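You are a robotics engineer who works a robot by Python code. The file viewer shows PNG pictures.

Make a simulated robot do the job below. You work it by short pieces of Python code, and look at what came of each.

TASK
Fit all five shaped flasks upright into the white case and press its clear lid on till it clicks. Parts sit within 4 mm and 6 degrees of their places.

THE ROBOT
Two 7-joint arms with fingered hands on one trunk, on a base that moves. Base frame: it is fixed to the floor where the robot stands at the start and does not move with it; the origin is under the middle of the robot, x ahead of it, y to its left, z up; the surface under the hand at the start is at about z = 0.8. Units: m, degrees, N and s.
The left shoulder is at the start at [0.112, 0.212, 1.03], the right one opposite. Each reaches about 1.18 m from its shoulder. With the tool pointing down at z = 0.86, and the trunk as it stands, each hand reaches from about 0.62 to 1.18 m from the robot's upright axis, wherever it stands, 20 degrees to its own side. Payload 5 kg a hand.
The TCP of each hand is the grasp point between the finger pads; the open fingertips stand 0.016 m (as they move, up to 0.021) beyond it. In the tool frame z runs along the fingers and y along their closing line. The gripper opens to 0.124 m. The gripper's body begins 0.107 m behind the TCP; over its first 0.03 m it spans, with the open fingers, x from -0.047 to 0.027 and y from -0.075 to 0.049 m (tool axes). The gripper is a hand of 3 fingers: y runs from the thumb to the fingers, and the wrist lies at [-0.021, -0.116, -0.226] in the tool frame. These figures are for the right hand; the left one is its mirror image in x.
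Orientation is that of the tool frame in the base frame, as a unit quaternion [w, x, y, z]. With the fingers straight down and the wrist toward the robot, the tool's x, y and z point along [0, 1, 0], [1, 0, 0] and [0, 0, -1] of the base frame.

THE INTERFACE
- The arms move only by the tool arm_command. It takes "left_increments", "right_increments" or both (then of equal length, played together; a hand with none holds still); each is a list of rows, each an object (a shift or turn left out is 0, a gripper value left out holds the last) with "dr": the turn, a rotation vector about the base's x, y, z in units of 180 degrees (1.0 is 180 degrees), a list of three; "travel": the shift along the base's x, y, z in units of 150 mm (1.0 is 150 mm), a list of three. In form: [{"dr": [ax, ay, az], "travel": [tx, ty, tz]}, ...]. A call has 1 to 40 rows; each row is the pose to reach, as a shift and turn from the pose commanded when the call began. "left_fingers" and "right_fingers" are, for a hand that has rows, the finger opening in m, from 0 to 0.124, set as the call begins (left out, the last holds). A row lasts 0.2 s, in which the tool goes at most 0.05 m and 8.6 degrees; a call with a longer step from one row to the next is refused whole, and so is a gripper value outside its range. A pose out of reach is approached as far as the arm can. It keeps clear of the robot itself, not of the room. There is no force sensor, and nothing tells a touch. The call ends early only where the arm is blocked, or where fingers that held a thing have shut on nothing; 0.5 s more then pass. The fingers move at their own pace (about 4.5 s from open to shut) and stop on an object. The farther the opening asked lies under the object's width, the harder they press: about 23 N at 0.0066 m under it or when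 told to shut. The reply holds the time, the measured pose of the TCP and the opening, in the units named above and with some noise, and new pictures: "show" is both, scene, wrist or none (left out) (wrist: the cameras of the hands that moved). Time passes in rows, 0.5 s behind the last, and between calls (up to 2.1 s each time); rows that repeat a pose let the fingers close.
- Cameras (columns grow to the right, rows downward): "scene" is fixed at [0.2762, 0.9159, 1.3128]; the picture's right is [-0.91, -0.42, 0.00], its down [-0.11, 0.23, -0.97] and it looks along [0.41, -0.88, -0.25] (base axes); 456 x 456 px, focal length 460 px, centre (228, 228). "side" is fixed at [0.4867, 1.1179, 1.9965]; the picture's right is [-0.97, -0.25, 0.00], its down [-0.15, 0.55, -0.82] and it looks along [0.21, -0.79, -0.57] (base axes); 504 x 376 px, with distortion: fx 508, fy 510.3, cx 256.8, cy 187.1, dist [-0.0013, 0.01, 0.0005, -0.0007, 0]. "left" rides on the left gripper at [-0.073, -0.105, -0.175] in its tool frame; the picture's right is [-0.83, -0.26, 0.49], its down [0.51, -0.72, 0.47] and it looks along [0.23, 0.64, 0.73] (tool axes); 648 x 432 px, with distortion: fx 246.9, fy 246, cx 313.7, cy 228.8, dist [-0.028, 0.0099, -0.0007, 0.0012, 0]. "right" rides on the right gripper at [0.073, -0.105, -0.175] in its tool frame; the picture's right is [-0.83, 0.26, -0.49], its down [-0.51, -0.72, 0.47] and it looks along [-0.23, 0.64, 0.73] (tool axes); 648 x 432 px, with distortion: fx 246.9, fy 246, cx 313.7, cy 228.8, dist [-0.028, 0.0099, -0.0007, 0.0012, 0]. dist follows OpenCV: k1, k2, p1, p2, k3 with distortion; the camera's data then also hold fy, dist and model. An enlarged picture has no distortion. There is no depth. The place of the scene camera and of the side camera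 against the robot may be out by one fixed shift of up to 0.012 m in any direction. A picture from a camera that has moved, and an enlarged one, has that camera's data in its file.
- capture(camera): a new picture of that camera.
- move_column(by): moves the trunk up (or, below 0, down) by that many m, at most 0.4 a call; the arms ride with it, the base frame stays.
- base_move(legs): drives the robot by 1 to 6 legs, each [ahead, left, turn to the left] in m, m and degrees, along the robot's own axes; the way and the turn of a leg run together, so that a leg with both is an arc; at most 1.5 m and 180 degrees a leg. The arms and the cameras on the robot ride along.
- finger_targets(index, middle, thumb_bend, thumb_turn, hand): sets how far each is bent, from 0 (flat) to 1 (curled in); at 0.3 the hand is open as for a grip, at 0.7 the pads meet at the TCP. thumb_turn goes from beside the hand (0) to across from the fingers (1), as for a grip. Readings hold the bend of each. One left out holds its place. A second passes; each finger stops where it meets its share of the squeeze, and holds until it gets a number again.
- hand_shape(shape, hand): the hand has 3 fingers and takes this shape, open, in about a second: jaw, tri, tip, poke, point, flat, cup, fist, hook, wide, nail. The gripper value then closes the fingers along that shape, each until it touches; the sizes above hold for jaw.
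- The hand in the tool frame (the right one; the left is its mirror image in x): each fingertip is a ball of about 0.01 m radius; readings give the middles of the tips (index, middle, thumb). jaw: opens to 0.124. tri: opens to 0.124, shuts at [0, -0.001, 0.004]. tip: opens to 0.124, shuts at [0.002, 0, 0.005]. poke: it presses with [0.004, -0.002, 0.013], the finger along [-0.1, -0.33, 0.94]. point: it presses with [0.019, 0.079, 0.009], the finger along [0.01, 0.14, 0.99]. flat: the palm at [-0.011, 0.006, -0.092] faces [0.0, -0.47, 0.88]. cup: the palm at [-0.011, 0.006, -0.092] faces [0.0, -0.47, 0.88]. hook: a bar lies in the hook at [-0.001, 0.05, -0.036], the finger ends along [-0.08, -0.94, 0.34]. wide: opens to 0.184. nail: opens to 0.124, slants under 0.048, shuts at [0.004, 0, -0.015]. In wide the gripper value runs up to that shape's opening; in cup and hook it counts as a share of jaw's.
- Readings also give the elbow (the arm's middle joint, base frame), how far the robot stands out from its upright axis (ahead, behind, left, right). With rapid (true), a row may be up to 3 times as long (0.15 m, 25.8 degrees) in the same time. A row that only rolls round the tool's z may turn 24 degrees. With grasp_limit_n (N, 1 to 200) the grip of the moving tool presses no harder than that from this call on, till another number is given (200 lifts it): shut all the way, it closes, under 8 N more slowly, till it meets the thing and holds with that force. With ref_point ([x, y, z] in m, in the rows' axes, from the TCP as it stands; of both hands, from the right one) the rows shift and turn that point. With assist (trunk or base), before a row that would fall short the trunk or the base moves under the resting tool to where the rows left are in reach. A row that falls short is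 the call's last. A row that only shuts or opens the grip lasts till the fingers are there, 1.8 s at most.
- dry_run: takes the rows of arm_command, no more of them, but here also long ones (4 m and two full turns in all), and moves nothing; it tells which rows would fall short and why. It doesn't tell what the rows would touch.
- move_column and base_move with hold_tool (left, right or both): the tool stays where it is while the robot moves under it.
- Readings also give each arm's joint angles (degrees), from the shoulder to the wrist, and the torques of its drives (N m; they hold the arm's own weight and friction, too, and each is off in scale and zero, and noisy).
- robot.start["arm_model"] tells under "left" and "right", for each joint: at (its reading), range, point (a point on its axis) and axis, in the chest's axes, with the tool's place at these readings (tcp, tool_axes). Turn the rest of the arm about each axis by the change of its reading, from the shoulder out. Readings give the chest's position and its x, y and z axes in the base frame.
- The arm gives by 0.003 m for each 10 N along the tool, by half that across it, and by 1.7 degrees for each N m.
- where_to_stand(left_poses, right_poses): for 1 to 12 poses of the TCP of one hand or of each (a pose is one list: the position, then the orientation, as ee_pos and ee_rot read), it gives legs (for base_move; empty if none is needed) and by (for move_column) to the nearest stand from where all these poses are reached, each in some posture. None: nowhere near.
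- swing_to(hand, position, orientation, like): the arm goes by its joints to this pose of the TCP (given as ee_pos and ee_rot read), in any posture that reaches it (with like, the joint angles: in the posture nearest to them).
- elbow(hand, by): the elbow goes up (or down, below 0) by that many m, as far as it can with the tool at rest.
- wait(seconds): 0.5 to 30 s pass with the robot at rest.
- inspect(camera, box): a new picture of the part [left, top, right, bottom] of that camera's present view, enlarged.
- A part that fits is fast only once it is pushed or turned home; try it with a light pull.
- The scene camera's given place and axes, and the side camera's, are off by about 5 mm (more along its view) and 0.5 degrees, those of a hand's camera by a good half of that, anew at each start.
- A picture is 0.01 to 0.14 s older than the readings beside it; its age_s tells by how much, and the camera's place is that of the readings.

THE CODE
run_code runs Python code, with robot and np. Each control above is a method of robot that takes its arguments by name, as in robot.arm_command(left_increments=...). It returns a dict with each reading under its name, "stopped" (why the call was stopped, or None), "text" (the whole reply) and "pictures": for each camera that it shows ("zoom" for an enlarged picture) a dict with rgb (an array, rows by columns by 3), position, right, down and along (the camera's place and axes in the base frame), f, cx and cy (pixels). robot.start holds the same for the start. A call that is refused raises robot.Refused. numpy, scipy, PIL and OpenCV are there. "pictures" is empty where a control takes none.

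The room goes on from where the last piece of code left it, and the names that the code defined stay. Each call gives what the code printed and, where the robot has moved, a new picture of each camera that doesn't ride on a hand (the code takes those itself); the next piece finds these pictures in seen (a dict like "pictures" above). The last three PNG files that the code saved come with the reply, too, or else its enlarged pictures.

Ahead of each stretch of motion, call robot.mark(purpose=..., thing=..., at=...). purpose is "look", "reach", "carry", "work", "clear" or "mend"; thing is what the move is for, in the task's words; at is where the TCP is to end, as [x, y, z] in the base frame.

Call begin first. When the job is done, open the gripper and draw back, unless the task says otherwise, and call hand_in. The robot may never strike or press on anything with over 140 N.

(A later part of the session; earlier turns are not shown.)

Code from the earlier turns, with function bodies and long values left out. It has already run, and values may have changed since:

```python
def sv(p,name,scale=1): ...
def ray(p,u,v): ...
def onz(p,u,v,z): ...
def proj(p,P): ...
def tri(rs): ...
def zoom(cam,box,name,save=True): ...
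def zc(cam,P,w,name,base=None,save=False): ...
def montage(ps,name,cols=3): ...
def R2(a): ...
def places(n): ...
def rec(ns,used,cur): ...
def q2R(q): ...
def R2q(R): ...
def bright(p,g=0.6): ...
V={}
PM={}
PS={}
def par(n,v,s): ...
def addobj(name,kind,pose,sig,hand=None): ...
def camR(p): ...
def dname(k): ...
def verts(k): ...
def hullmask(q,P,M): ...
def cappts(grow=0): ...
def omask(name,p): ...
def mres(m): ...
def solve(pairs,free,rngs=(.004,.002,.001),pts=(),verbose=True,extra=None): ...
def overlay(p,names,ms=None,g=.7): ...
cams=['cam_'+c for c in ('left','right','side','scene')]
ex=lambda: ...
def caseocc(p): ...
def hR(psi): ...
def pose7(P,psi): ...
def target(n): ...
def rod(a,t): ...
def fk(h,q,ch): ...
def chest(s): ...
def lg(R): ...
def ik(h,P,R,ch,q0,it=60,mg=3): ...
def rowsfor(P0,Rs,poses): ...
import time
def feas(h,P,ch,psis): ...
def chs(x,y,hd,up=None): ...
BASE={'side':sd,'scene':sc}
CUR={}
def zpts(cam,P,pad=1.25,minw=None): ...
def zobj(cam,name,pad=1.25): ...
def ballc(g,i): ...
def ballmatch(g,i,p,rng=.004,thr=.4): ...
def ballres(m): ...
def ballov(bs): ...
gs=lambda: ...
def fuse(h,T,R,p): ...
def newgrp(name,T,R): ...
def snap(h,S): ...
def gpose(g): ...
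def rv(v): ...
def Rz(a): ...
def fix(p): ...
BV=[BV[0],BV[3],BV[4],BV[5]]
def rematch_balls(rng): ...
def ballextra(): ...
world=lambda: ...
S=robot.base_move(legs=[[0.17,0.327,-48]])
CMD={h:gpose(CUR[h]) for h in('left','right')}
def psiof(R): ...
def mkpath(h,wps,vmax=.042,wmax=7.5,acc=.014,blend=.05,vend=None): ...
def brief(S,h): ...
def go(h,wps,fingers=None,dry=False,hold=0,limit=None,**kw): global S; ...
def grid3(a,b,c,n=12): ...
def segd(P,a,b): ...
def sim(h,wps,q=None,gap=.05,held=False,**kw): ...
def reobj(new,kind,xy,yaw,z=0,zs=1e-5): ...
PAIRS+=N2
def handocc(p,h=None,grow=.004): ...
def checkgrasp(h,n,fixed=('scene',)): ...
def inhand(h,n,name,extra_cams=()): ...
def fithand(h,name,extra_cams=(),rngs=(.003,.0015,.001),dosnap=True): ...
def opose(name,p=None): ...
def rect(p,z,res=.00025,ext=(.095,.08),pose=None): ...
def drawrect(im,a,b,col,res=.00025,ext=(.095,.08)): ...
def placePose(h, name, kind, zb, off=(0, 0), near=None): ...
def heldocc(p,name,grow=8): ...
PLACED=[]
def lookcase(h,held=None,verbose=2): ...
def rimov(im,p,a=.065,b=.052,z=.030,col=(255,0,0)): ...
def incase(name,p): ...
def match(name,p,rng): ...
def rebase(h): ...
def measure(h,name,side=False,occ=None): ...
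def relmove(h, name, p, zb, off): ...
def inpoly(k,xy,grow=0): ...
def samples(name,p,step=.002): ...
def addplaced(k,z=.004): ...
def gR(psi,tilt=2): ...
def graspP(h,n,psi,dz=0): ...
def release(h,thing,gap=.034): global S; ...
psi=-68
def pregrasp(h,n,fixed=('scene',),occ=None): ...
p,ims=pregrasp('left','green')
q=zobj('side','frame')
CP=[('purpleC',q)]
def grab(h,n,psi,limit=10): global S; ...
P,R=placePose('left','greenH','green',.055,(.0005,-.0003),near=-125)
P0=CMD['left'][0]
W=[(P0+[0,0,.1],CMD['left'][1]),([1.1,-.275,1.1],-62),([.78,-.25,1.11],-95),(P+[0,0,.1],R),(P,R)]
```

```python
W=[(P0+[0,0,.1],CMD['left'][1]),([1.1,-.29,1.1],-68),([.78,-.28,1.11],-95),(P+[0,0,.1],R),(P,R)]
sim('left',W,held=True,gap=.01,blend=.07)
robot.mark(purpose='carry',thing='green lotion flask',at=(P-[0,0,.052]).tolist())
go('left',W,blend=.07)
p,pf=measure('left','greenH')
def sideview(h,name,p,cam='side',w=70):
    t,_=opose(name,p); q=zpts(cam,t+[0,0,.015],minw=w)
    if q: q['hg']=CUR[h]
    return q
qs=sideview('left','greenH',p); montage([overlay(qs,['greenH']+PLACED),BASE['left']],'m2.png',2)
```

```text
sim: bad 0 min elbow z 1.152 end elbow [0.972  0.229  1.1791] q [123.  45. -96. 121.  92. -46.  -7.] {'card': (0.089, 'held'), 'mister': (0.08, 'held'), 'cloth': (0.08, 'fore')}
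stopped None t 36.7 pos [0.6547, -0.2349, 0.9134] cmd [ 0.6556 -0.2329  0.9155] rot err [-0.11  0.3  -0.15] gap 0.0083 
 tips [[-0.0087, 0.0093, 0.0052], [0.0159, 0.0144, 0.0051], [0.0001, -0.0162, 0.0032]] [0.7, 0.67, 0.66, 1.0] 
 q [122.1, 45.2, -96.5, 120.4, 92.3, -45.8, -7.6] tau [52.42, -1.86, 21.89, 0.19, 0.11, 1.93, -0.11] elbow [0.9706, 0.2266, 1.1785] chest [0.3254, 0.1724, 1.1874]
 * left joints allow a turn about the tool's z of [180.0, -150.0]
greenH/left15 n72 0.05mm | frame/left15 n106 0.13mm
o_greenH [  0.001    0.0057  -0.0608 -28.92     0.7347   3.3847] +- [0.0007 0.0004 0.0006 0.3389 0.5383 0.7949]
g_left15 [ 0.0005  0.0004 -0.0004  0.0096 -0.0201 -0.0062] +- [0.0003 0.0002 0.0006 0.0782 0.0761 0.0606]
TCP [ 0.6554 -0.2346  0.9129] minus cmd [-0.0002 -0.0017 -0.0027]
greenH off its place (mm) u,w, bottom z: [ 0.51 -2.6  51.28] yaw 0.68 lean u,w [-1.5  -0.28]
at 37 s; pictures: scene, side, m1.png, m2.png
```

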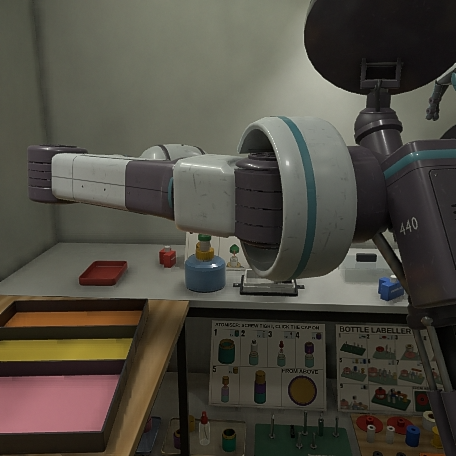

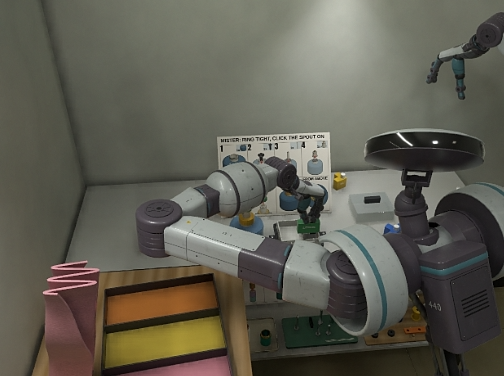

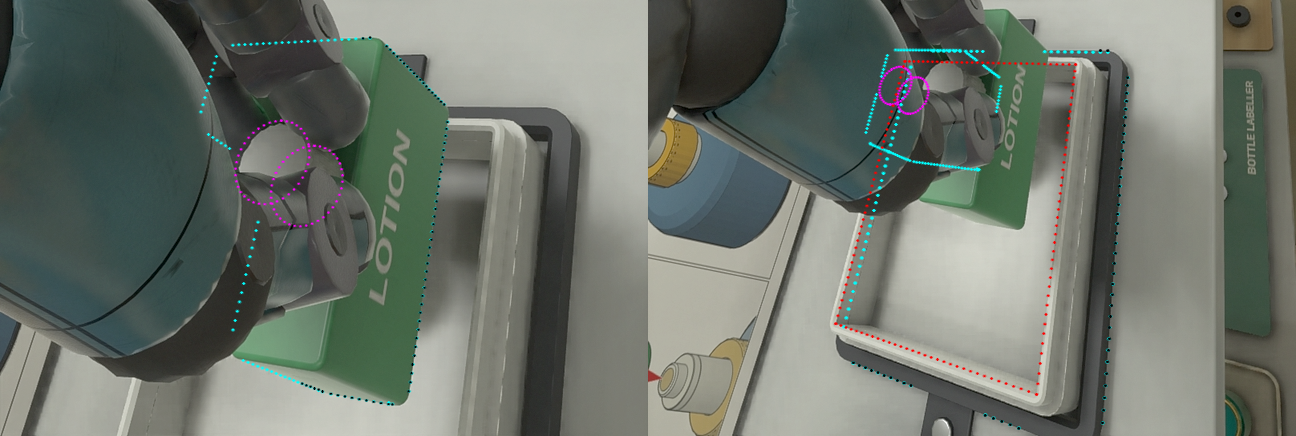

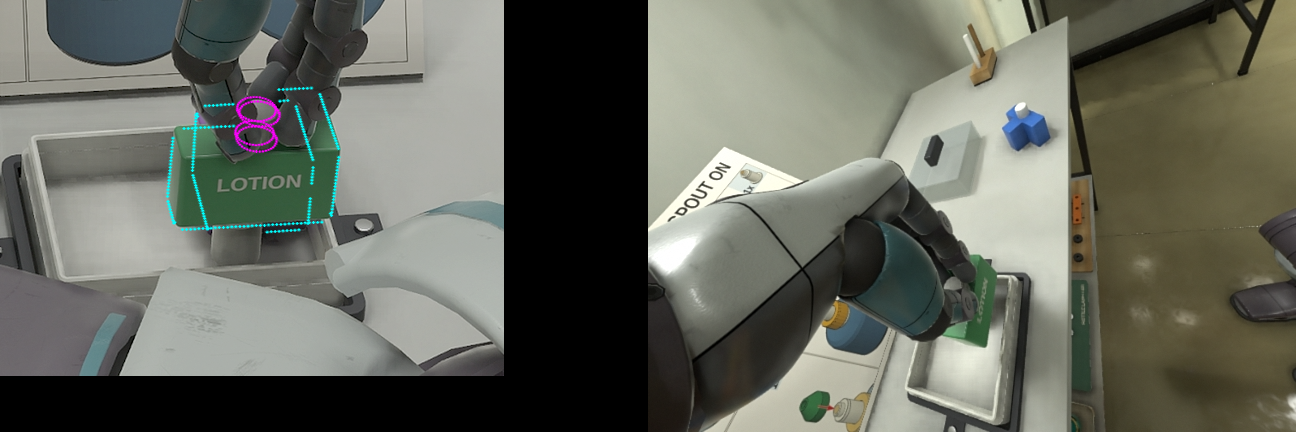

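```python
def rectocc(q,*rs):
    q['occ']=q.get('occ',np.zeros(q['rgb'].shape[:2],np.uint8))
    for l,t,r,b in rs: q['occ'][t:b,l:r]=1
g=CUR['left']; rectocc(qs,(195,0,340,135))
qf=dict(CP[0][1]); qf['occ']=caseocc(qf); rectocc(qf,(0,225,504,376))
pb_=zobj('left','blue'); PAIRS+=[('frame',pf),('frame',qf),('blue',pb_),CP[0]]
def usedg(prs_): return sorted({'g_'+(p.get('hg') or p['grp']) for n,p in prs_ if p.get('hg') or p.get('grp')}|{'g_'+g for g,I,p in BV})
def world2(prs_): return cams+usedg(prs_)+['dims','zt','fdims','rball']+sorted({'o_'+n for n,p in prs_})
A=PAIRS+[('greenH',p),('greenH',qs)]
t0=time.time(); ms=solve(A,world2(A),rngs=(.002,.001),extra=ballextra); print(time.time()-t0)
incase('greenH',p); incase('purpleC',p); print(gpose(g)[0])
montage([overlay(p,['greenH'],ms),overlay(qs,['greenH'],ms)],'m1.png',2)
montage([drawrect(rect(x,.031),.065,.052,(255,0,0)) for x in (pf,qf)],'m2.png',2)
```

```text
purple/side n106 0.13mm | purple/scene n115 0.09mm | purple/left0 n109 0.10mm | purple/right0 n81 0.12mm | green/side n135 0.10mm | green/scene n80 0.21mm | green/left0 n101 0.11mm | green/right0 n104 0.20mm | red/side n127 0.10mm | red/scene n85 0.12mm | red/left0 n119 0.08mm | yellow/side n103 0.12mm | yellow/scene n85 0.21mm | yellow/right0 n76 0.10mm | blue/side n127 0.11mm | blue/scene n82 0.09mm | frame/right0 n114 0.11mm | frame/scene n152 0.15mm | frame/left0 n40 0.03mm | frame/left0 n56 0.04mm | purple/left1 n111 0.08mm | green/left1 n103 0.02mm | red/left1 n138 0.10mm | purple/right2 n84 0.11mm | frame/right2 n120 0.09mm | frame/left1 n70 0.01mm | purple/left3 n84 0.10mm | yellow/left3 n50 0.08mm | yellow/right4 n117 0.15mm | blue/right4 n150 0.25mm | frame/left3 n112 0.10mm | purple2/left5 n67 0.06mm | purple2/scene n108 0.12mm | purple2/side n81 0.13mm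 | green/left13 n95 0.08mm | frame/left15 n106 0.12mm | frame/side n32 0.64mm | blue/left15 n118 0.07mm | purpleC/side n82 0.14mm | greenH/left15 n73 0.08mm | greenH/side n67 0.10mm
cam_left [ 0.0014 -0.003   0.004  -0.1427  0.0722 -0.3347] +- [0.0003 0.0003 0.0004 0.0541 0.0526 0.0485]
cam_right [ 0.0022 -0.0002  0.0051  0.1115  0.0113 -0.0657] +- [0.0004 0.0003 0.0005 0.0581 0.0655 0.058 ]
cam_side [-0.0039 -0.0053  0.0045 -0.5371  0.1531  0.0167] +- [0.0017 0.0012 0.0011 0.0349 0.0514 0.0252]
cam_scene [-0.0005 -0.0009  0.0001 -0.3612 -0.025   0.1875] +- [0.0012 0.0007 0.0009 0.0246 0.0496 0.0126]
dims [0.026  0.0008 0.0026 0.045 ] +- [0.     0.0001 0.0002 0.0001]
zt [0.8005] +- [0.0005]
fdims [0.0821 0.0689 0.0029 0.0058] +- [0.0001 0.0001 0.0003 0.0005]
rball [0.0092 0.0098 0.0101] +- [0.0002 0.0002 0.0002]
o_blue [   0.3627   -0.3348   -0.     -118.3909   -0.       -0.    ] +- [0.0004 0.0005 0.     0.0874 0.001  0.001 ]
o_frame [ 0.6967 -0.2637  0.     20.4611 -0.     -0.    ] +- [0.0003 0.0003 0.     0.0533 0.001  0.001 ]
o_green [  1.2287  -0.2796  -0.     -98.4854   0.       0.    ] +- [0.0004 0.0004 0.     0.1067 0.001  0.001 ]
o_greenH [  0.0005   0.0057  -0.0596 -29.0336   0.2394   3.274 ] +- [0.0005 0.0004 0.0005 0.3077 0.5054 0.5624]
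o_purple [ 1.2811 -0.021   0.     19.5373  0.      0.    ] +- [0.0005 0.0004 0.     0.1276 0.001  0.001 ]
o_purple2 [ 1.3715 -0.0447  0.     17.2522 -0.     -0.    ] +- [0.0005 0.0005 0.     0.2137 0.001  0.001 ]
o_purpleC [ 0.6684 -0.3014  0.004  19.9627  0.     -0.    ] +- [0.0004 0.0015 0.0012 0.4169 0.001  0.001 ]
o_red [  1.0698  -0.3115   0.     -79.6936  -0.       0.    ] +- [0.0004 0.0003 0.     0.0928 0.001  0.001 ]
o_yellow [  0.5821  -0.6117   0.     -41.5579   0.       0.    ] +- [0.0004 0.0005 0.     0.1424 0.001  0.001 ]
14.309408187866211
greenH off its place (mm) u,w, bottom z: [ 0.45 -1.73 53.75] yaw 0.52 lean u,w [-1.13 -0.68]
purpleC off its place (mm) u,w, bottom z: [-0.61  0.57  4.02] yaw -0.50 lean u,w [0. 0.]
[ 0.655  -0.2346  0.9138]
at 37 s; pictures: m1.png, m2.png
```

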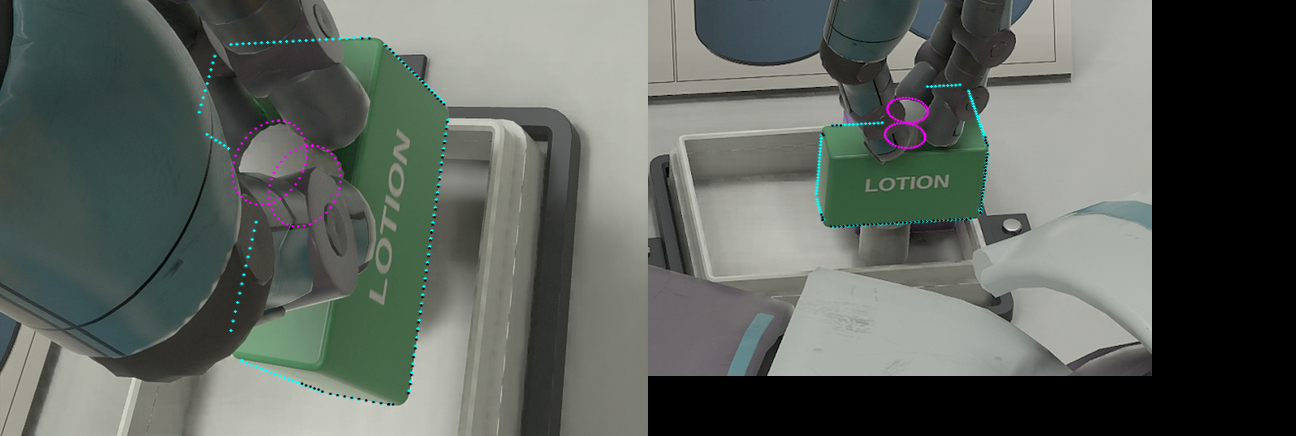

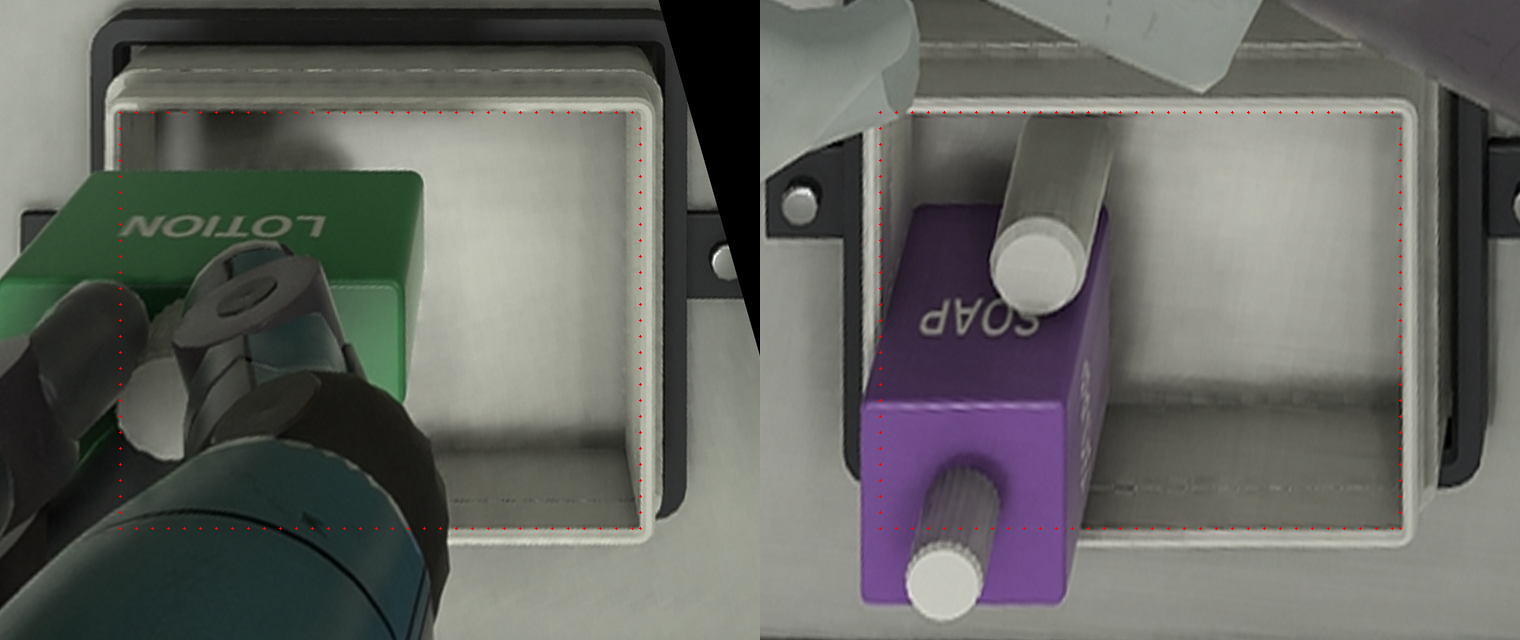

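```python
PAIRS=[x for x in PAIRS if x[1] is not qf]
W=[relmove('left','greenH',p,.051,(.0004,.0002)),relmove('left','greenH',p,.0345,(.0004,-.0002))]
go('left',W,acc=.003,vmax=.007,blend=.002)
def measure2(h,name,socc=(),cam='side'):
    snap(h,S); g=CUR[h]; PM['o_'+name]=V['o_'+name].copy(); PS['o_'+name][:]=[.0015,.0015,.001,3,2,2]
    p=zobj(h,name,1.25); p['occ']=handocc(p,grow=.003); p['faint']=True
    solve([(name,p)],['o_'+name],rngs=(.003,.0015),verbose=False)
    pf,_=lookcase(h,name,verbose=False); A=[(name,p),('frame',pf)]; qs=None
    if cam:
        qs=sideview(h,name,p,cam); qs['occ']=handocc(qs,h,grow=.003); rectocc(qs,*socc); A.append((name,qs))
    ms=solve(A,['o_'+name,'g_'+g],rngs=(.002,.001,.001,.0007),verbose=2)
    print('TCP',gpose(g)[0],'minus cmd',gpose(g)[0]-CMD[h][0]); incase(name,p)
    montage([overlay(p,[name],ms),rimov(overlay(pf,['frame'],ms),pf,z=.031)]+([rimov(overlay(qs,[name],ms),qs,z=.031)] if qs else []),'m1.png',3); return p,pf,qs
p,pf,qs=measure2('left','greenH')
```

```text
stopped None t 37.9 pos [0.6556, -0.2306, 0.8947] cmd [ 0.6559 -0.2303  0.8963] rot err [ 0.13 -0.01 -0.09] gap 0.0083 
 tips [[-0.0087, 0.0093, 0.0052], [0.0159, 0.0144, 0.0051], [0.0001, -0.0162, 0.0032]] [0.7, 0.67, 0.66, 1.0] 
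 q [121.3, 45.9, -97.8, 120.7, 91.7, -43.5, -9.0] tau [51.13, -1.47, 20.51, 0.62, 0.14, 2.22, -0.07] elbow [0.9718, 0.2359, 1.167] chest [0.326, 0.172, 1.185]
 * left joints allow a turn about the tool's z of [180.0, -150.0]
greenH/left16 n72 0.07mm | frame/left16 n102 0.12mm | greenH/side n69 0.12mm
o_greenH [  0.0008   0.0058  -0.0597 -29.0283   0.0521   3.5958] +- [0.0005 0.0004 0.0004 0.2858 0.5106 0.5537]
g_left16 [-0.0002 -0.0001  0.0007  0.0058  0.0196  0.001 ] +- [0.0002 0.0002 0.0004 0.0783 0.0715 0.0595]
TCP [ 0.6553 -0.2315  0.8953] minus cmd [-0.0006 -0.0012 -0.001 ]
greenH off its place (mm) u,w, bottom z: [ 0.9   0.51 35.14] yaw 0.05 lean u,w [-0.44 -0.43]
at 38 s; pictures: scene, side, m1.png
```

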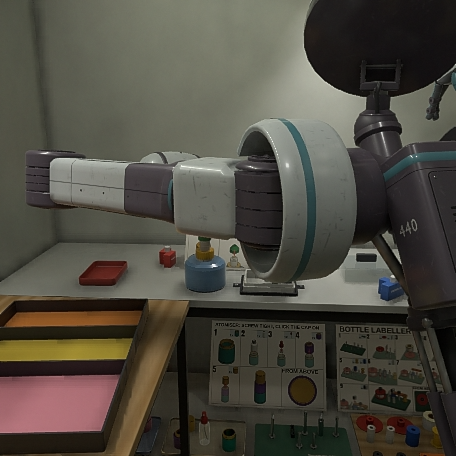

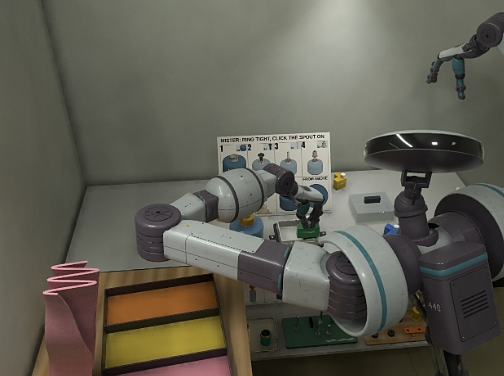

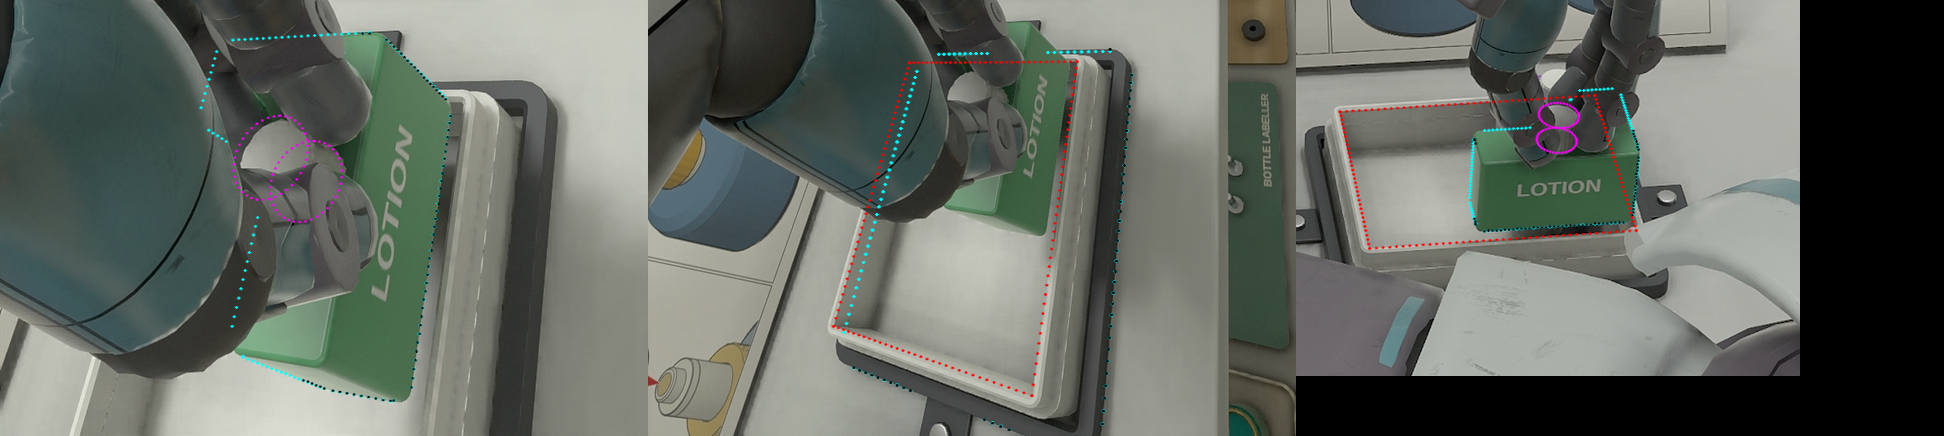

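```python
W=[relmove('left','greenH',p,.032,(.0003,-.0003)),relmove('left','greenH',p,.02,(.0001,-.0003)),relmove('left','greenH',p,.004,(-.0004,0))]
go('left',W,acc=.003,vmax=.007,blend=.002)
p,pf,qs=measure2('left','greenH')
```

```text
stopped None t 39.5 pos [0.6551, -0.2326, 0.8638] cmd [ 0.6551 -0.2307  0.8651] rot err [-0.07  0.01  0.07] gap 0.0083 
 tips [[-0.0087, 0.0093, 0.0052], [0.0159, 0.0144, 0.0051], [0.0001, -0.0162, 0.0032]] [0.7, 0.67, 0.66, 1.0] 
 q [118.3, 45.8, -98.6, 120.1, 88.5, -41.4, -9.3] tau [50.84, 0.03, 18.06, 2.14, -0.03, 1.29, -0.16] elbow [0.9694, 0.2358, 1.1486] chest [0.3258, 0.1722, 1.1851]
 * left joints allow a turn about the tool's z of [180.0, -150.0]
greenH/left17 n18 0.09mm | frame/left17 n92 0.13mm | greenH/side n17 0.14mm
o_greenH [  0.0012   0.0059  -0.06   -28.9898  -0.0805   4.0726] +- [0.0008 0.0007 0.0007 1.2494 1.2998 0.9782]
g_left17 [-0.0007 -0.0005  0.0002 -0.0022 -0.0019 -0.0191] +- [0.0002 0.0002 0.0005 0.0794 0.076  0.0649]
TCP [ 0.6545 -0.2328  0.8637] minus cmd [-0.0006 -0.0022 -0.0014]
greenH off its place (mm) u,w, bottom z: [-0.71 -1.06  3.31] yaw 0.11 lean u,w [-0.41 -0.14]
at 39 s; pictures: scene, side, m1.png
```

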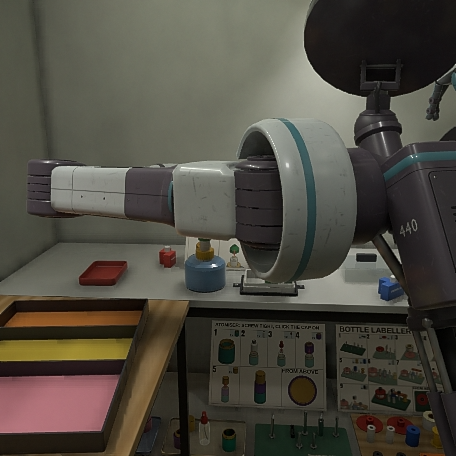

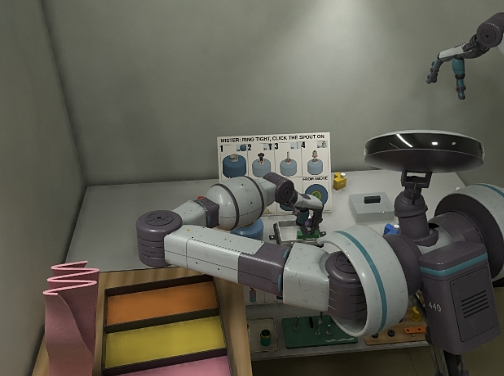

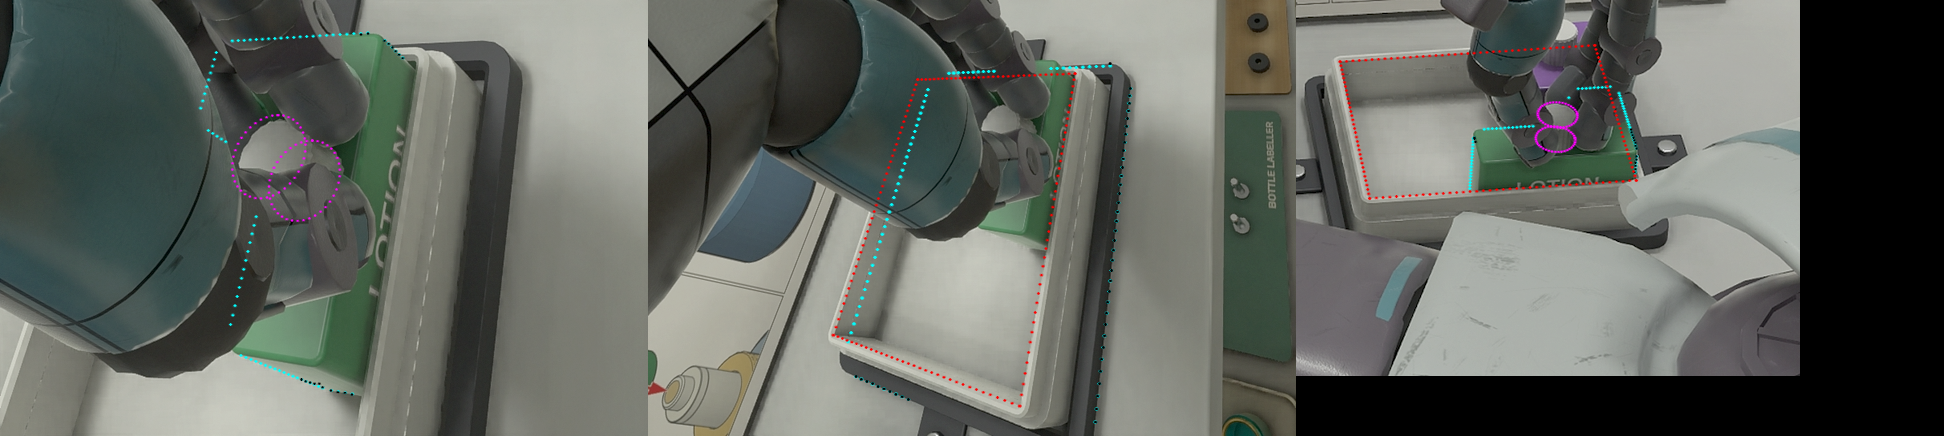

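```python
release('left','green lotion flask')
addplaced('green',.003); snap('left',S); pf,_=lookcase('left',verbose=False); p=zobj('left','greenC'); p['occ']=handocc(p,grow=.003); p['faint']=True
ms=solve([('greenC',p)],['o_greenC'],rngs=(.002,.001)); incase('greenC',p); montage([overlay(p,['greenC'],ms),rimov(overlay(pf,['frame']),pf)],'m1.png',2)
CP+=[('greenC',p),('frame',pf)]
P0=CMD['left'][0]
for psi in(-30,-40,-50):
    W=[(P0+[0,0,.1],CMD['left'][1]),([.77,-.28,1.06],-95),([1.03,-.28,1.06],psi-10),(graspP('left','red',psi,.11),gR(psi)),(graspP('left','red',psi,.0),gR(psi))]
    sim('left',W,gap=.035,blend=.07); go('left',W,dry=True,blend=.07)
```

```text
stopped None t 41.2 pos [0.6541, -0.2325, 0.8631] cmd [ 0.6551 -0.2307  0.8651] rot err [-0.07  0.01  0.07] gap 0.0348 
 tips [[-0.0086, 0.0274, 0.006], [0.0162, 0.0269, 0.0047], [-0.0006, -0.028, 0.0041]] [0.59, 0.59, 0.58, 1.0] 
 q [118.3, 45.8, -98.6, 120.2, 88.4, -41.3, -9.3] tau [51.03, 0.32, 20.04, 2.81, -0.12, 1.72, 0.11] elbow [0.972, 0.2335, 1.1492] chest [0.3258, 0.1721, 1.185]
 * left joints allow a turn about the tool's z of [180.0, -150.0]
greenC/left18 n8 0.06mm
o_greenC [  0.6587  -0.237    0.0036 201.4303   0.       0.    ] +- [0.0006 0.0016 0.0017 2.4125 0.001  0.001 ]
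greenC off its place (mm) u,w, bottom z: [-0.25 -0.66  3.55] yaw 0.97 lean u,w [0. 0.]
sim: bad 0 min elbow z 1.157 end elbow [0.9659 0.196  1.191 ] q [ 126.   41. -107.   87.   54.  -62.   79.] {'card': (0.016, 'tip'), 'mister': (0.071, 'fore'), 'cloth': (0.082, 'fore')}
21 rows: every row is in reach
left fingertips at the last pose, as now bent (base frame): [[1.086, -0.336, 0.856], [1.098, -0.314, 0.856], [1.043, -0.301, 0.854]]
sim: bad 0 min elbow z 1.157 end elbow [0.9694 0.2129 1.1861] q [ 125.   43. -106.   87.   56.  -56.   68.] {'card': (0.021, 'tip'), 'mister': (0.078, 'fore'), 'cloth': (0.076, 'fore')}
20 rows: every row is in reach
left fingertips at the last pose, as now bent (base frame): [[1.081, -0.339, 0.856], [1.097, -0.319, 0.856], [1.045, -0.296, 0.854]]
sim: bad 0 min elbow z 1.156 end elbow [0.9717 0.2263 1.1809] q [ 124.   45. -105.   87.   60.  -50.   56.] {'card': (0.026, 'tip'), 'mister': (0.08, 'tip'), 'cloth': (0.072, 'fore')}
20 rows: every row is in reach
left fingertips at the last pose, as now bent (base frame): [[1.077, -0.34, 0.856], [1.096, -0.324, 0.856], [1.048, -0.292, 0.854]]
at 41 s; pictures: scene, side, m1.png
```

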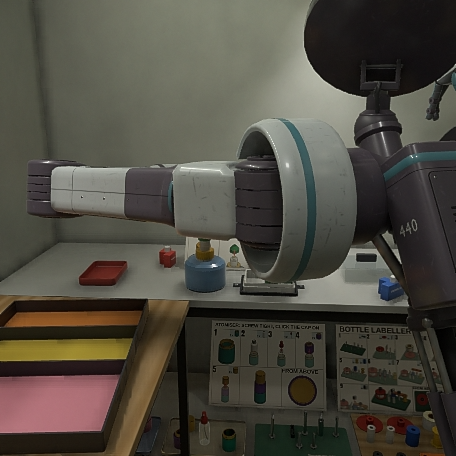

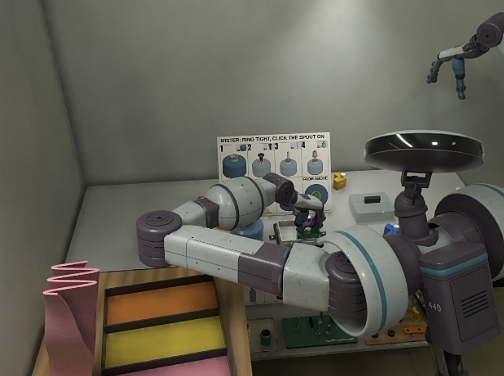

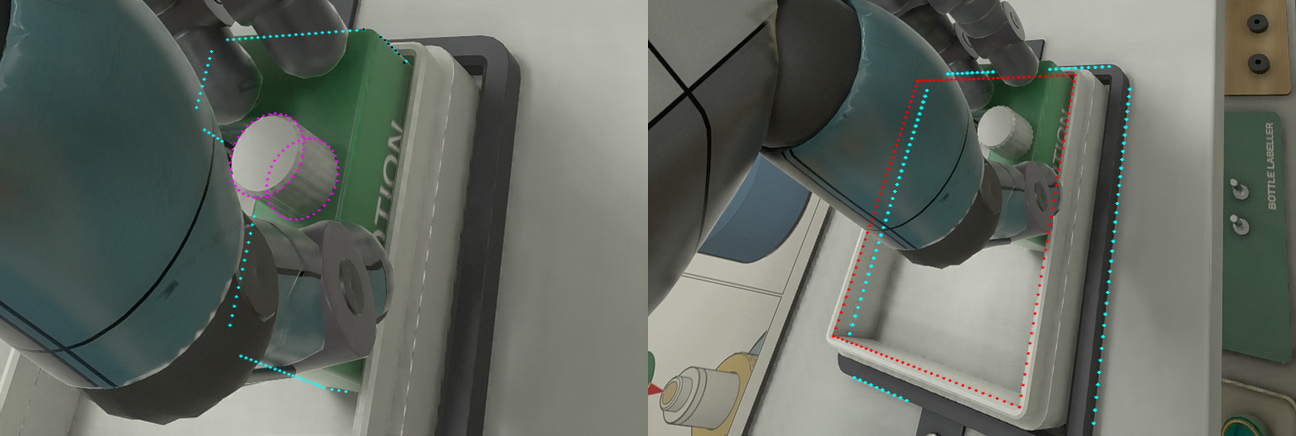

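```python
psi=-38
W=[(P0+[0,0,.1],CMD['left'][1]),([.77,-.28,1.06],-95),([1.04,-.28,1.06],psi-10),(graspP('left','red',psi,.11),gR(psi)),(graspP('left','red',psi,.028),gR(psi))]
robot.mark(purpose='reach',thing='red shampoo flask',at=graspP('left','red',psi).tolist())
go('left',W,blend=.07)
p,ims=pregrasp('left','red')
q=zobj('side','frame'); rectocc(q,(385,185,504,376)); A=[('greenC',q),('purpleC',q)]; CP+=A
ms=solve(CP,['o_greenC','o_purpleC'],rngs=(.002,.001)); incase('greenC',q); incase('purpleC',q)
ims.append(rimov(overlay(q,PLACED,ms),q,z=.031)); montage(ims,'m1.png')
```

```text
stopped None t 45.7 pos [1.0679, -0.3141, 0.8871] cmd [ 1.0673 -0.3134  0.8888] rot err [-0.01 -0.05 -0.15] gap 0.0346 
 tips [[-0.0086, 0.0274, 0.006], [0.0162, 0.0269, 0.0047], [-0.0006, -0.028, 0.0041]] [0.59, 0.59, 0.59, 1.0] 
 q [126.7, 43.2, -106.0, 87.7, 57.3, -58.5, 68.9] tau [64.78, -2.85, 22.23, -0.96, -1.53, 1.01, -0.08] elbow [0.9673, 0.2152, 1.1996] chest [0.3258, 0.1722, 1.1849]
 * left joints allow a turn about the tool's z of [130.0, -140.0]
red/left19 n113 0.06mm
g_left19 [ 0.0008  0.0006  0.0007  0.0096 -0.0244 -0.0141] +- [0.0002 0.0001 0.0003 0.0756 0.0784 0.0709]
TCP [ 1.0679 -0.3134  0.8875] minus cmd [ 0.0005 -0.     -0.0013] cap base from TCP (level axes) [0.0027 0.0004 0.042 ]
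purpleC/side n80 0.14mm | greenC/left18 n8 0.04mm | frame/left18 n94 0.13mm | greenC/side n48 0.11mm | purpleC/side n41 0.13mm
o_greenC [  0.6585  -0.2383   0.0034 200.5425   0.      -0.    ] +- [0.0002 0.0005 0.0005 0.4328 0.001  0.001 ]
o_purpleC [ 0.6684 -0.3013  0.0043 20.0881  0.      0.    ] +- [0.0002 0.0014 0.0012 0.3343 0.001  0.001 ]
greenC off its place (mm) u,w, bottom z: [-0.88 -1.78  3.37] yaw 0.08 lean u,w [0. 0.]
purpleC off its place (mm) u,w, bottom z: [-0.61  0.71  4.25] yaw -0.37 lean u,w [0. 0.]
at 46 s; pictures: scene, side, m1.png
```

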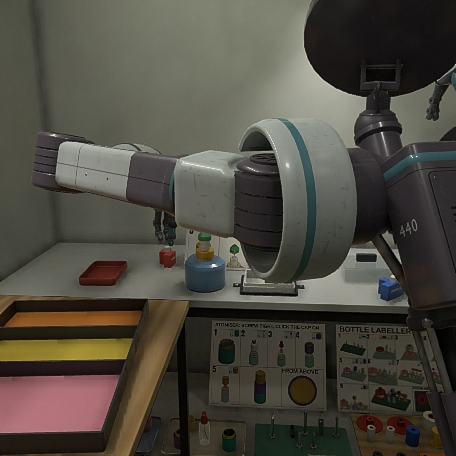

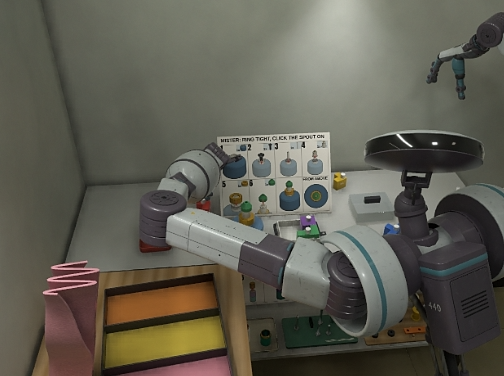

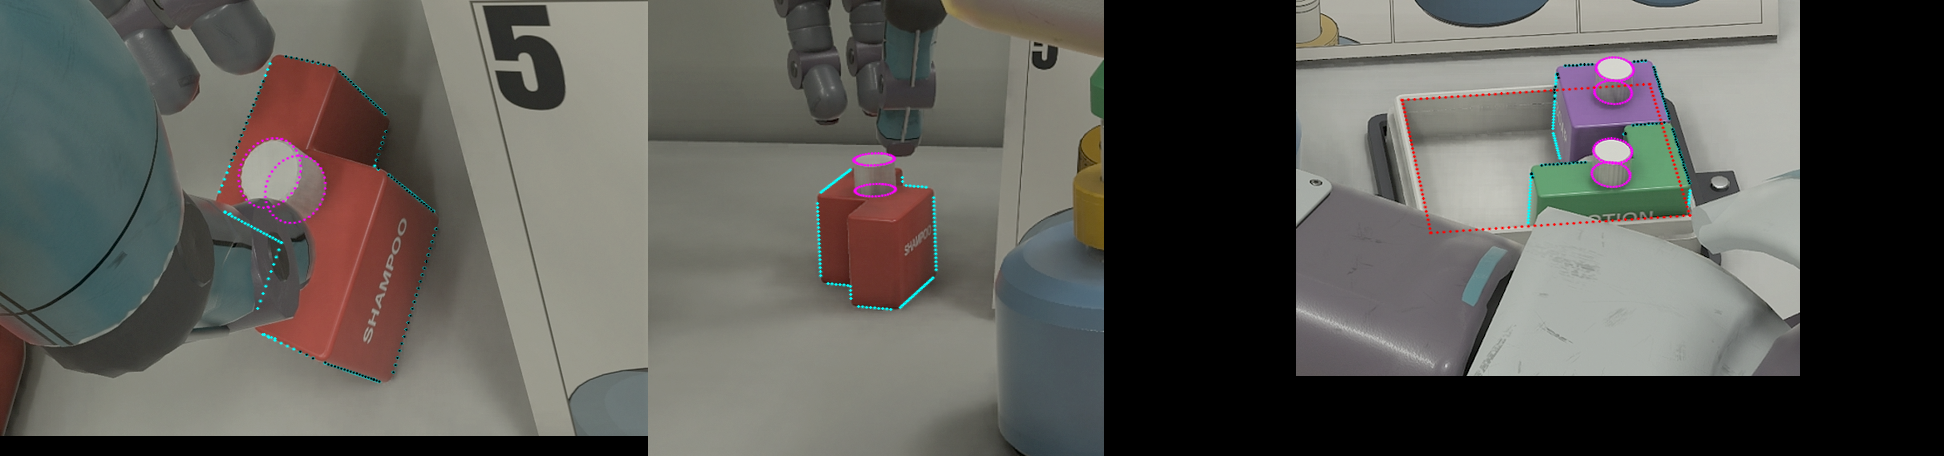

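```python
PAIRS.append(('red',p))
grab('left','red',psi)
pp=inhand('left','red','redH',('scene',))
P,R=placePose('left','redH','red',.057,(-.0003,-.001),near=-120); P0=CMD['left'][0]; print(P,psiof(R))
W=[(P0+[0,0.005,.1],CMD['left'][1]),([1.03,-.28,1.1],-48),([.82,-.275,1.11],-88),(P+[0,0,.1],R),(P,R)]
sim('left',W,held=True,gap=.01,blend=.07); go('left',W,dry=True,blend=.07)
```

```text
stopped None t 46.8 pos [1.0651, -0.3142, 0.8622] cmd [ 1.0673 -0.3134  0.8608] rot err [-0.01 -0.05 -0.15] gap 0.0346 
 tips [[-0.0086, 0.0274, 0.006], [0.0162, 0.0269, 0.0047], [-0.0006, -0.028, 0.0041]] [0.59, 0.59, 0.59, 1.0] 
 q [124.5, 42.8, -105.8, 87.2, 55.3, -57.5, 70.1] tau [65.35, -2.28, 22.48, -1.21, -1.35, 0.98, -0.07] elbow [0.9696, 0.2115, 1.186] chest [0.3258, 0.1722, 1.1849]
 * left joints allow a turn about the tool's z of [130.0, -140.0]
stopped None t 48.5 pos [1.0652, -0.3141, 0.8622] cmd [ 1.0673 -0.3134  0.8608] rot err [-0.01 -0.05 -0.15] gap 0.007 
 tips [[-0.0077, 0.0103, 0.005], [0.0162, 0.0137, 0.0048], [-0.0001, -0.0171, 0.0043]] [0.69, 0.67, 0.67, 1.0] 
 q [124.5, 42.9, -105.8, 87.2, 55.3, -57.5, 70.1] tau [65.01, -0.69, 21.06, -1.35, -1.5, 0.81, -0.12] elbow [0.9696, 0.2115, 1.186] chest [0.3259, 0.1721, 1.1849]
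 * left joints allow a turn about the tool's z of [130.0, -140.0]
redH/left20 n94 0.05mm | redH/scene n90 0.12mm
o_redH [  0.0001   0.0046  -0.0617 -40.7446   0.2737   2.1082] +- [0.0002 0.0002 0.0004 0.1651 0.3215 0.3202]
g_left20 [ 0.0005  0.      0.0005  0.0056 -0.0057  0.0056] +- [0.0004 0.0006 0.0004 0.0792 0.0795 0.079 ]
[ 0.7081 -0.2288  0.9192] -118.78921333255754
sim: bad 0 min elbow z 1.181 end elbow [0.9761 0.2678 1.1815] q [123.  50. -97. 121.  88. -46.   2.] {'card': (0.006, 'held'), 'mister': (0.06, 'held'), 'cloth': (0.075, 'fore')}
19 rows: every row is in reach
left fingertips at the last pose, as now bent (base frame): [[0.694, -0.236, 0.915], [0.714, -0.25, 0.915], [0.715, -0.215, 0.914]]
at 49 s; pictures: scene, side, m1.png
```

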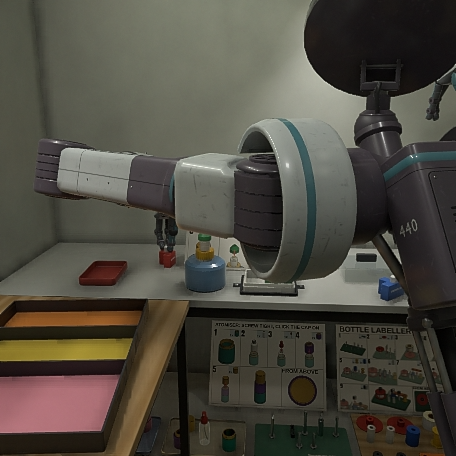

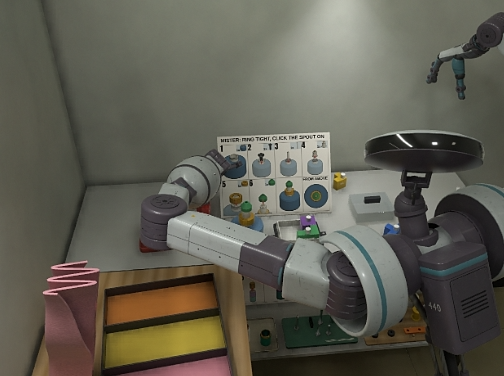

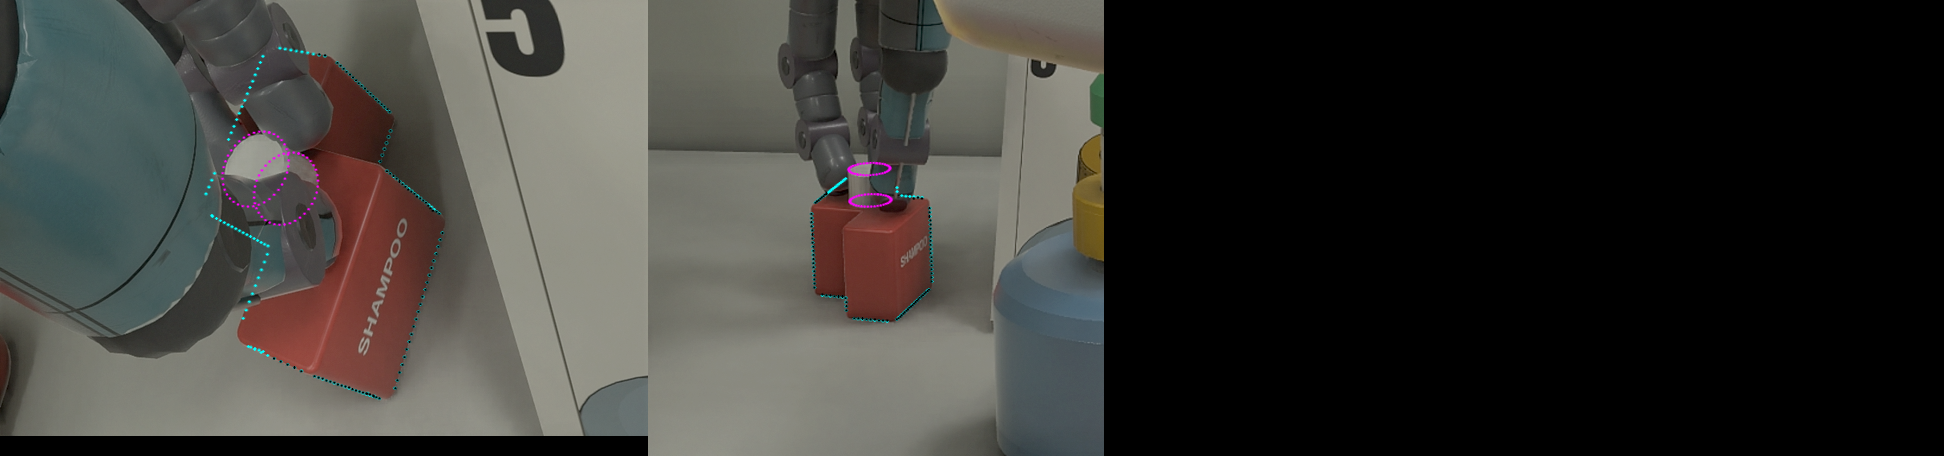

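```python
W=[(P0+[0.003,0.015,.1],CMD['left'][1]),([1.04,-.275,1.1],-48),([.82,-.28,1.11],-88),(P+[0,0,.1],R),(P,R)]
robot.mark(purpose='carry',thing='red shampoo flask',at=(P-[0,0,.054]).tolist())
go('left',W,blend=.07)
p,pf,qs=measure2('left','redH')
```

```text
stopped None t 52.7 pos [0.7068, -0.2281, 0.9174] cmd [ 0.7081 -0.2288  0.9192] rot err [-0.31  0.09 -0.05] gap 0.0069 
 tips [[-0.01, 0.0107, 0.0053], [0.0162, 0.0137, 0.0048], [-0.0004, -0.016, 0.0035]] [0.69, 0.67, 0.67, 1.0] 
 q [123.5, 50.2, -97.3, 120.9, 87.5, -44.9, 1.4] tau [50.88, -2.06, 20.52, -0.07, -0.16, 2.02, -0.1] elbow [0.976, 0.2689, 1.1818] chest [0.3259, 0.1721, 1.1854]
 * left joints allow a turn about the tool's z of [180.0, -150.0]
redH/left21 n95 0.08mm | frame/left21 n92 0.13mm | redH/side n94 0.12mm
o_redH [  0.0008   0.0052  -0.0611 -40.0015   0.0916   3.6246] +- [0.0003 0.0003 0.0004 0.1673 0.411  0.3724]
g_left21 [-0.0001  0.0005  0.0005  0.0138  0.0331  0.0424] +- [0.0001 0.0002 0.0004 0.0771 0.0683 0.0631]
TCP [ 0.7068 -0.2278  0.9183] minus cmd [-0.0013  0.001  -0.0009]
redH off its place (mm) u,w, bottom z: [-0.56  0.4  56.7 ] yaw 0.70 lean u,w [-0.81 -0.93]
at 53 s; pictures: scene, side, m1.png
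```

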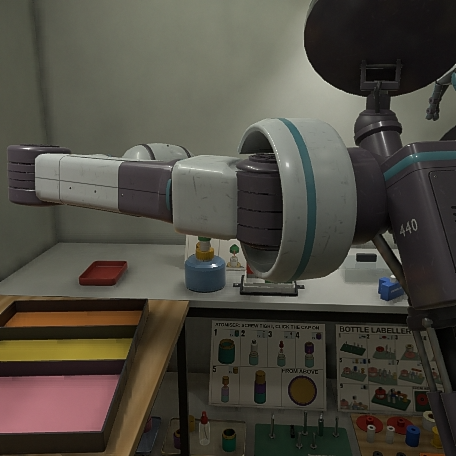

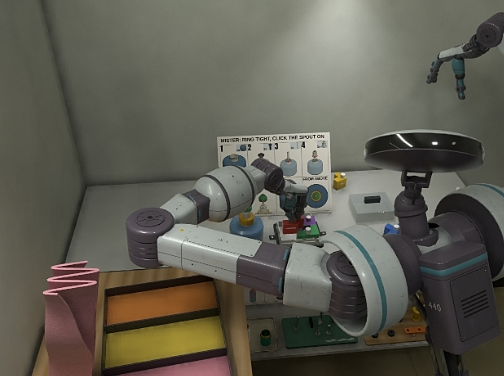

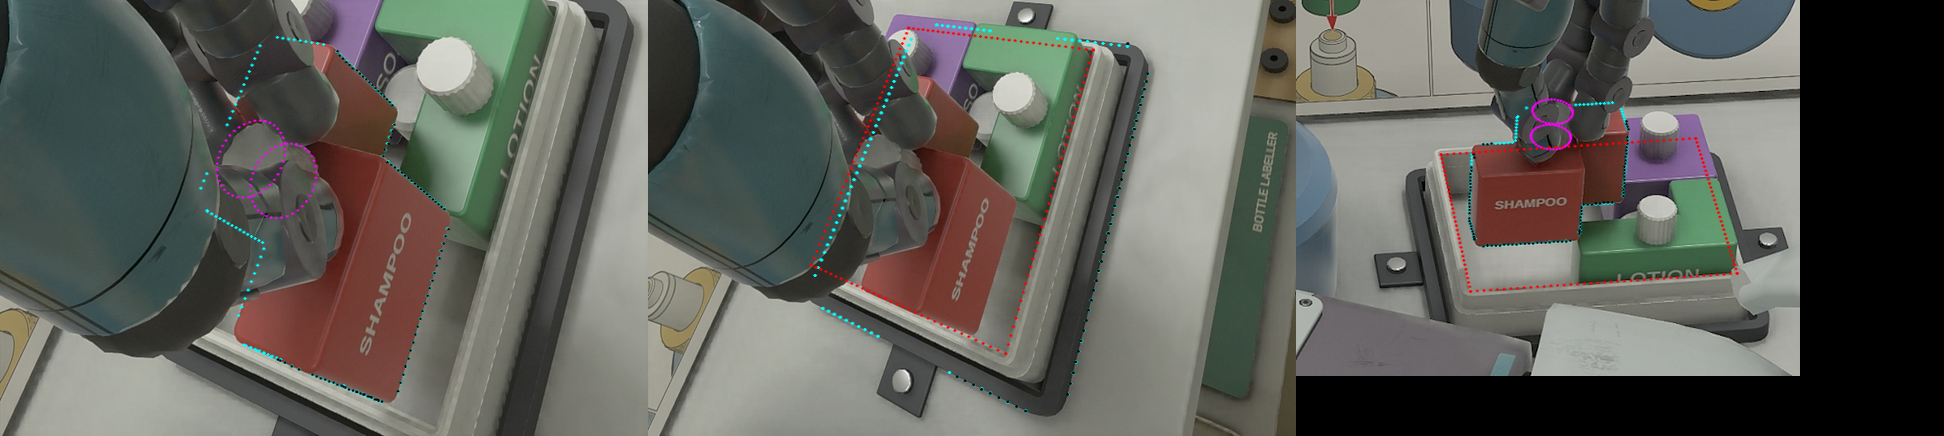

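```python
PAIRS.append(('frame',pf)); pg=dict(pf); pg['occ']=handocc(pf,grow=.008)|heldocc(pf,'redH'); CP+=[('greenC',pg),('purpleC',pg)]
W=[relmove('left','redH',p,.052,(-.0004,-.002)),relmove('left','redH',p,.0345,(-.0004,-.002))]
go('left',W,acc=.003,vmax=.007,blend=.002)
p,pf,qs=measure2('left','redH')
```

```text
stopped None t 54.2 pos [0.708, -0.2309, 0.8975] cmd [ 0.7096 -0.2297  0.897 ] rot err [0.23 0.03 0.07] gap 0.0069 
 tips [[-0.01, 0.0107, 0.0053], [0.0146, 0.0141, 0.0052], [-0.0004, -0.016, 0.0035]] [0.69, 0.67, 0.67, 1.0] 
 q [121.3, 50.1, -97.6, 120.2, 86.0, -43.1, 0.2] tau [50.6, -0.52, 20.6, 1.6, -0.27, 2.21, -0.03] elbow [0.9775, 0.2684, 1.1718] chest [0.3259, 0.1721, 1.1854]
 * left joints allow a turn about the tool's z of [180.0, -150.0]
redH/left22 n85 0.07mm | frame/left22 n92 0.12mm | redH/side n78 0.12mm
o_redH [  0.0008   0.005   -0.0614 -40.529    0.0188   3.4864] +- [0.0004 0.0004 0.0005 0.1847 0.5224 0.5209]
g_left22 [ 0.0007  0.0006  0.0002  0.011  -0.0153  0.038 ] +- [0.0001 0.0002 0.0005 0.0782 0.0731 0.0627]
TCP [ 0.7082 -0.2305  0.8979] minus cmd [-0.0015 -0.0008  0.0009]
redH off its place (mm) u,w, bottom z: [-1.11 -3.   36.03] yaw -0.37 lean u,w [-0.13 -0.44]
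at 54 s; pictures: scene, side, m1.png
```

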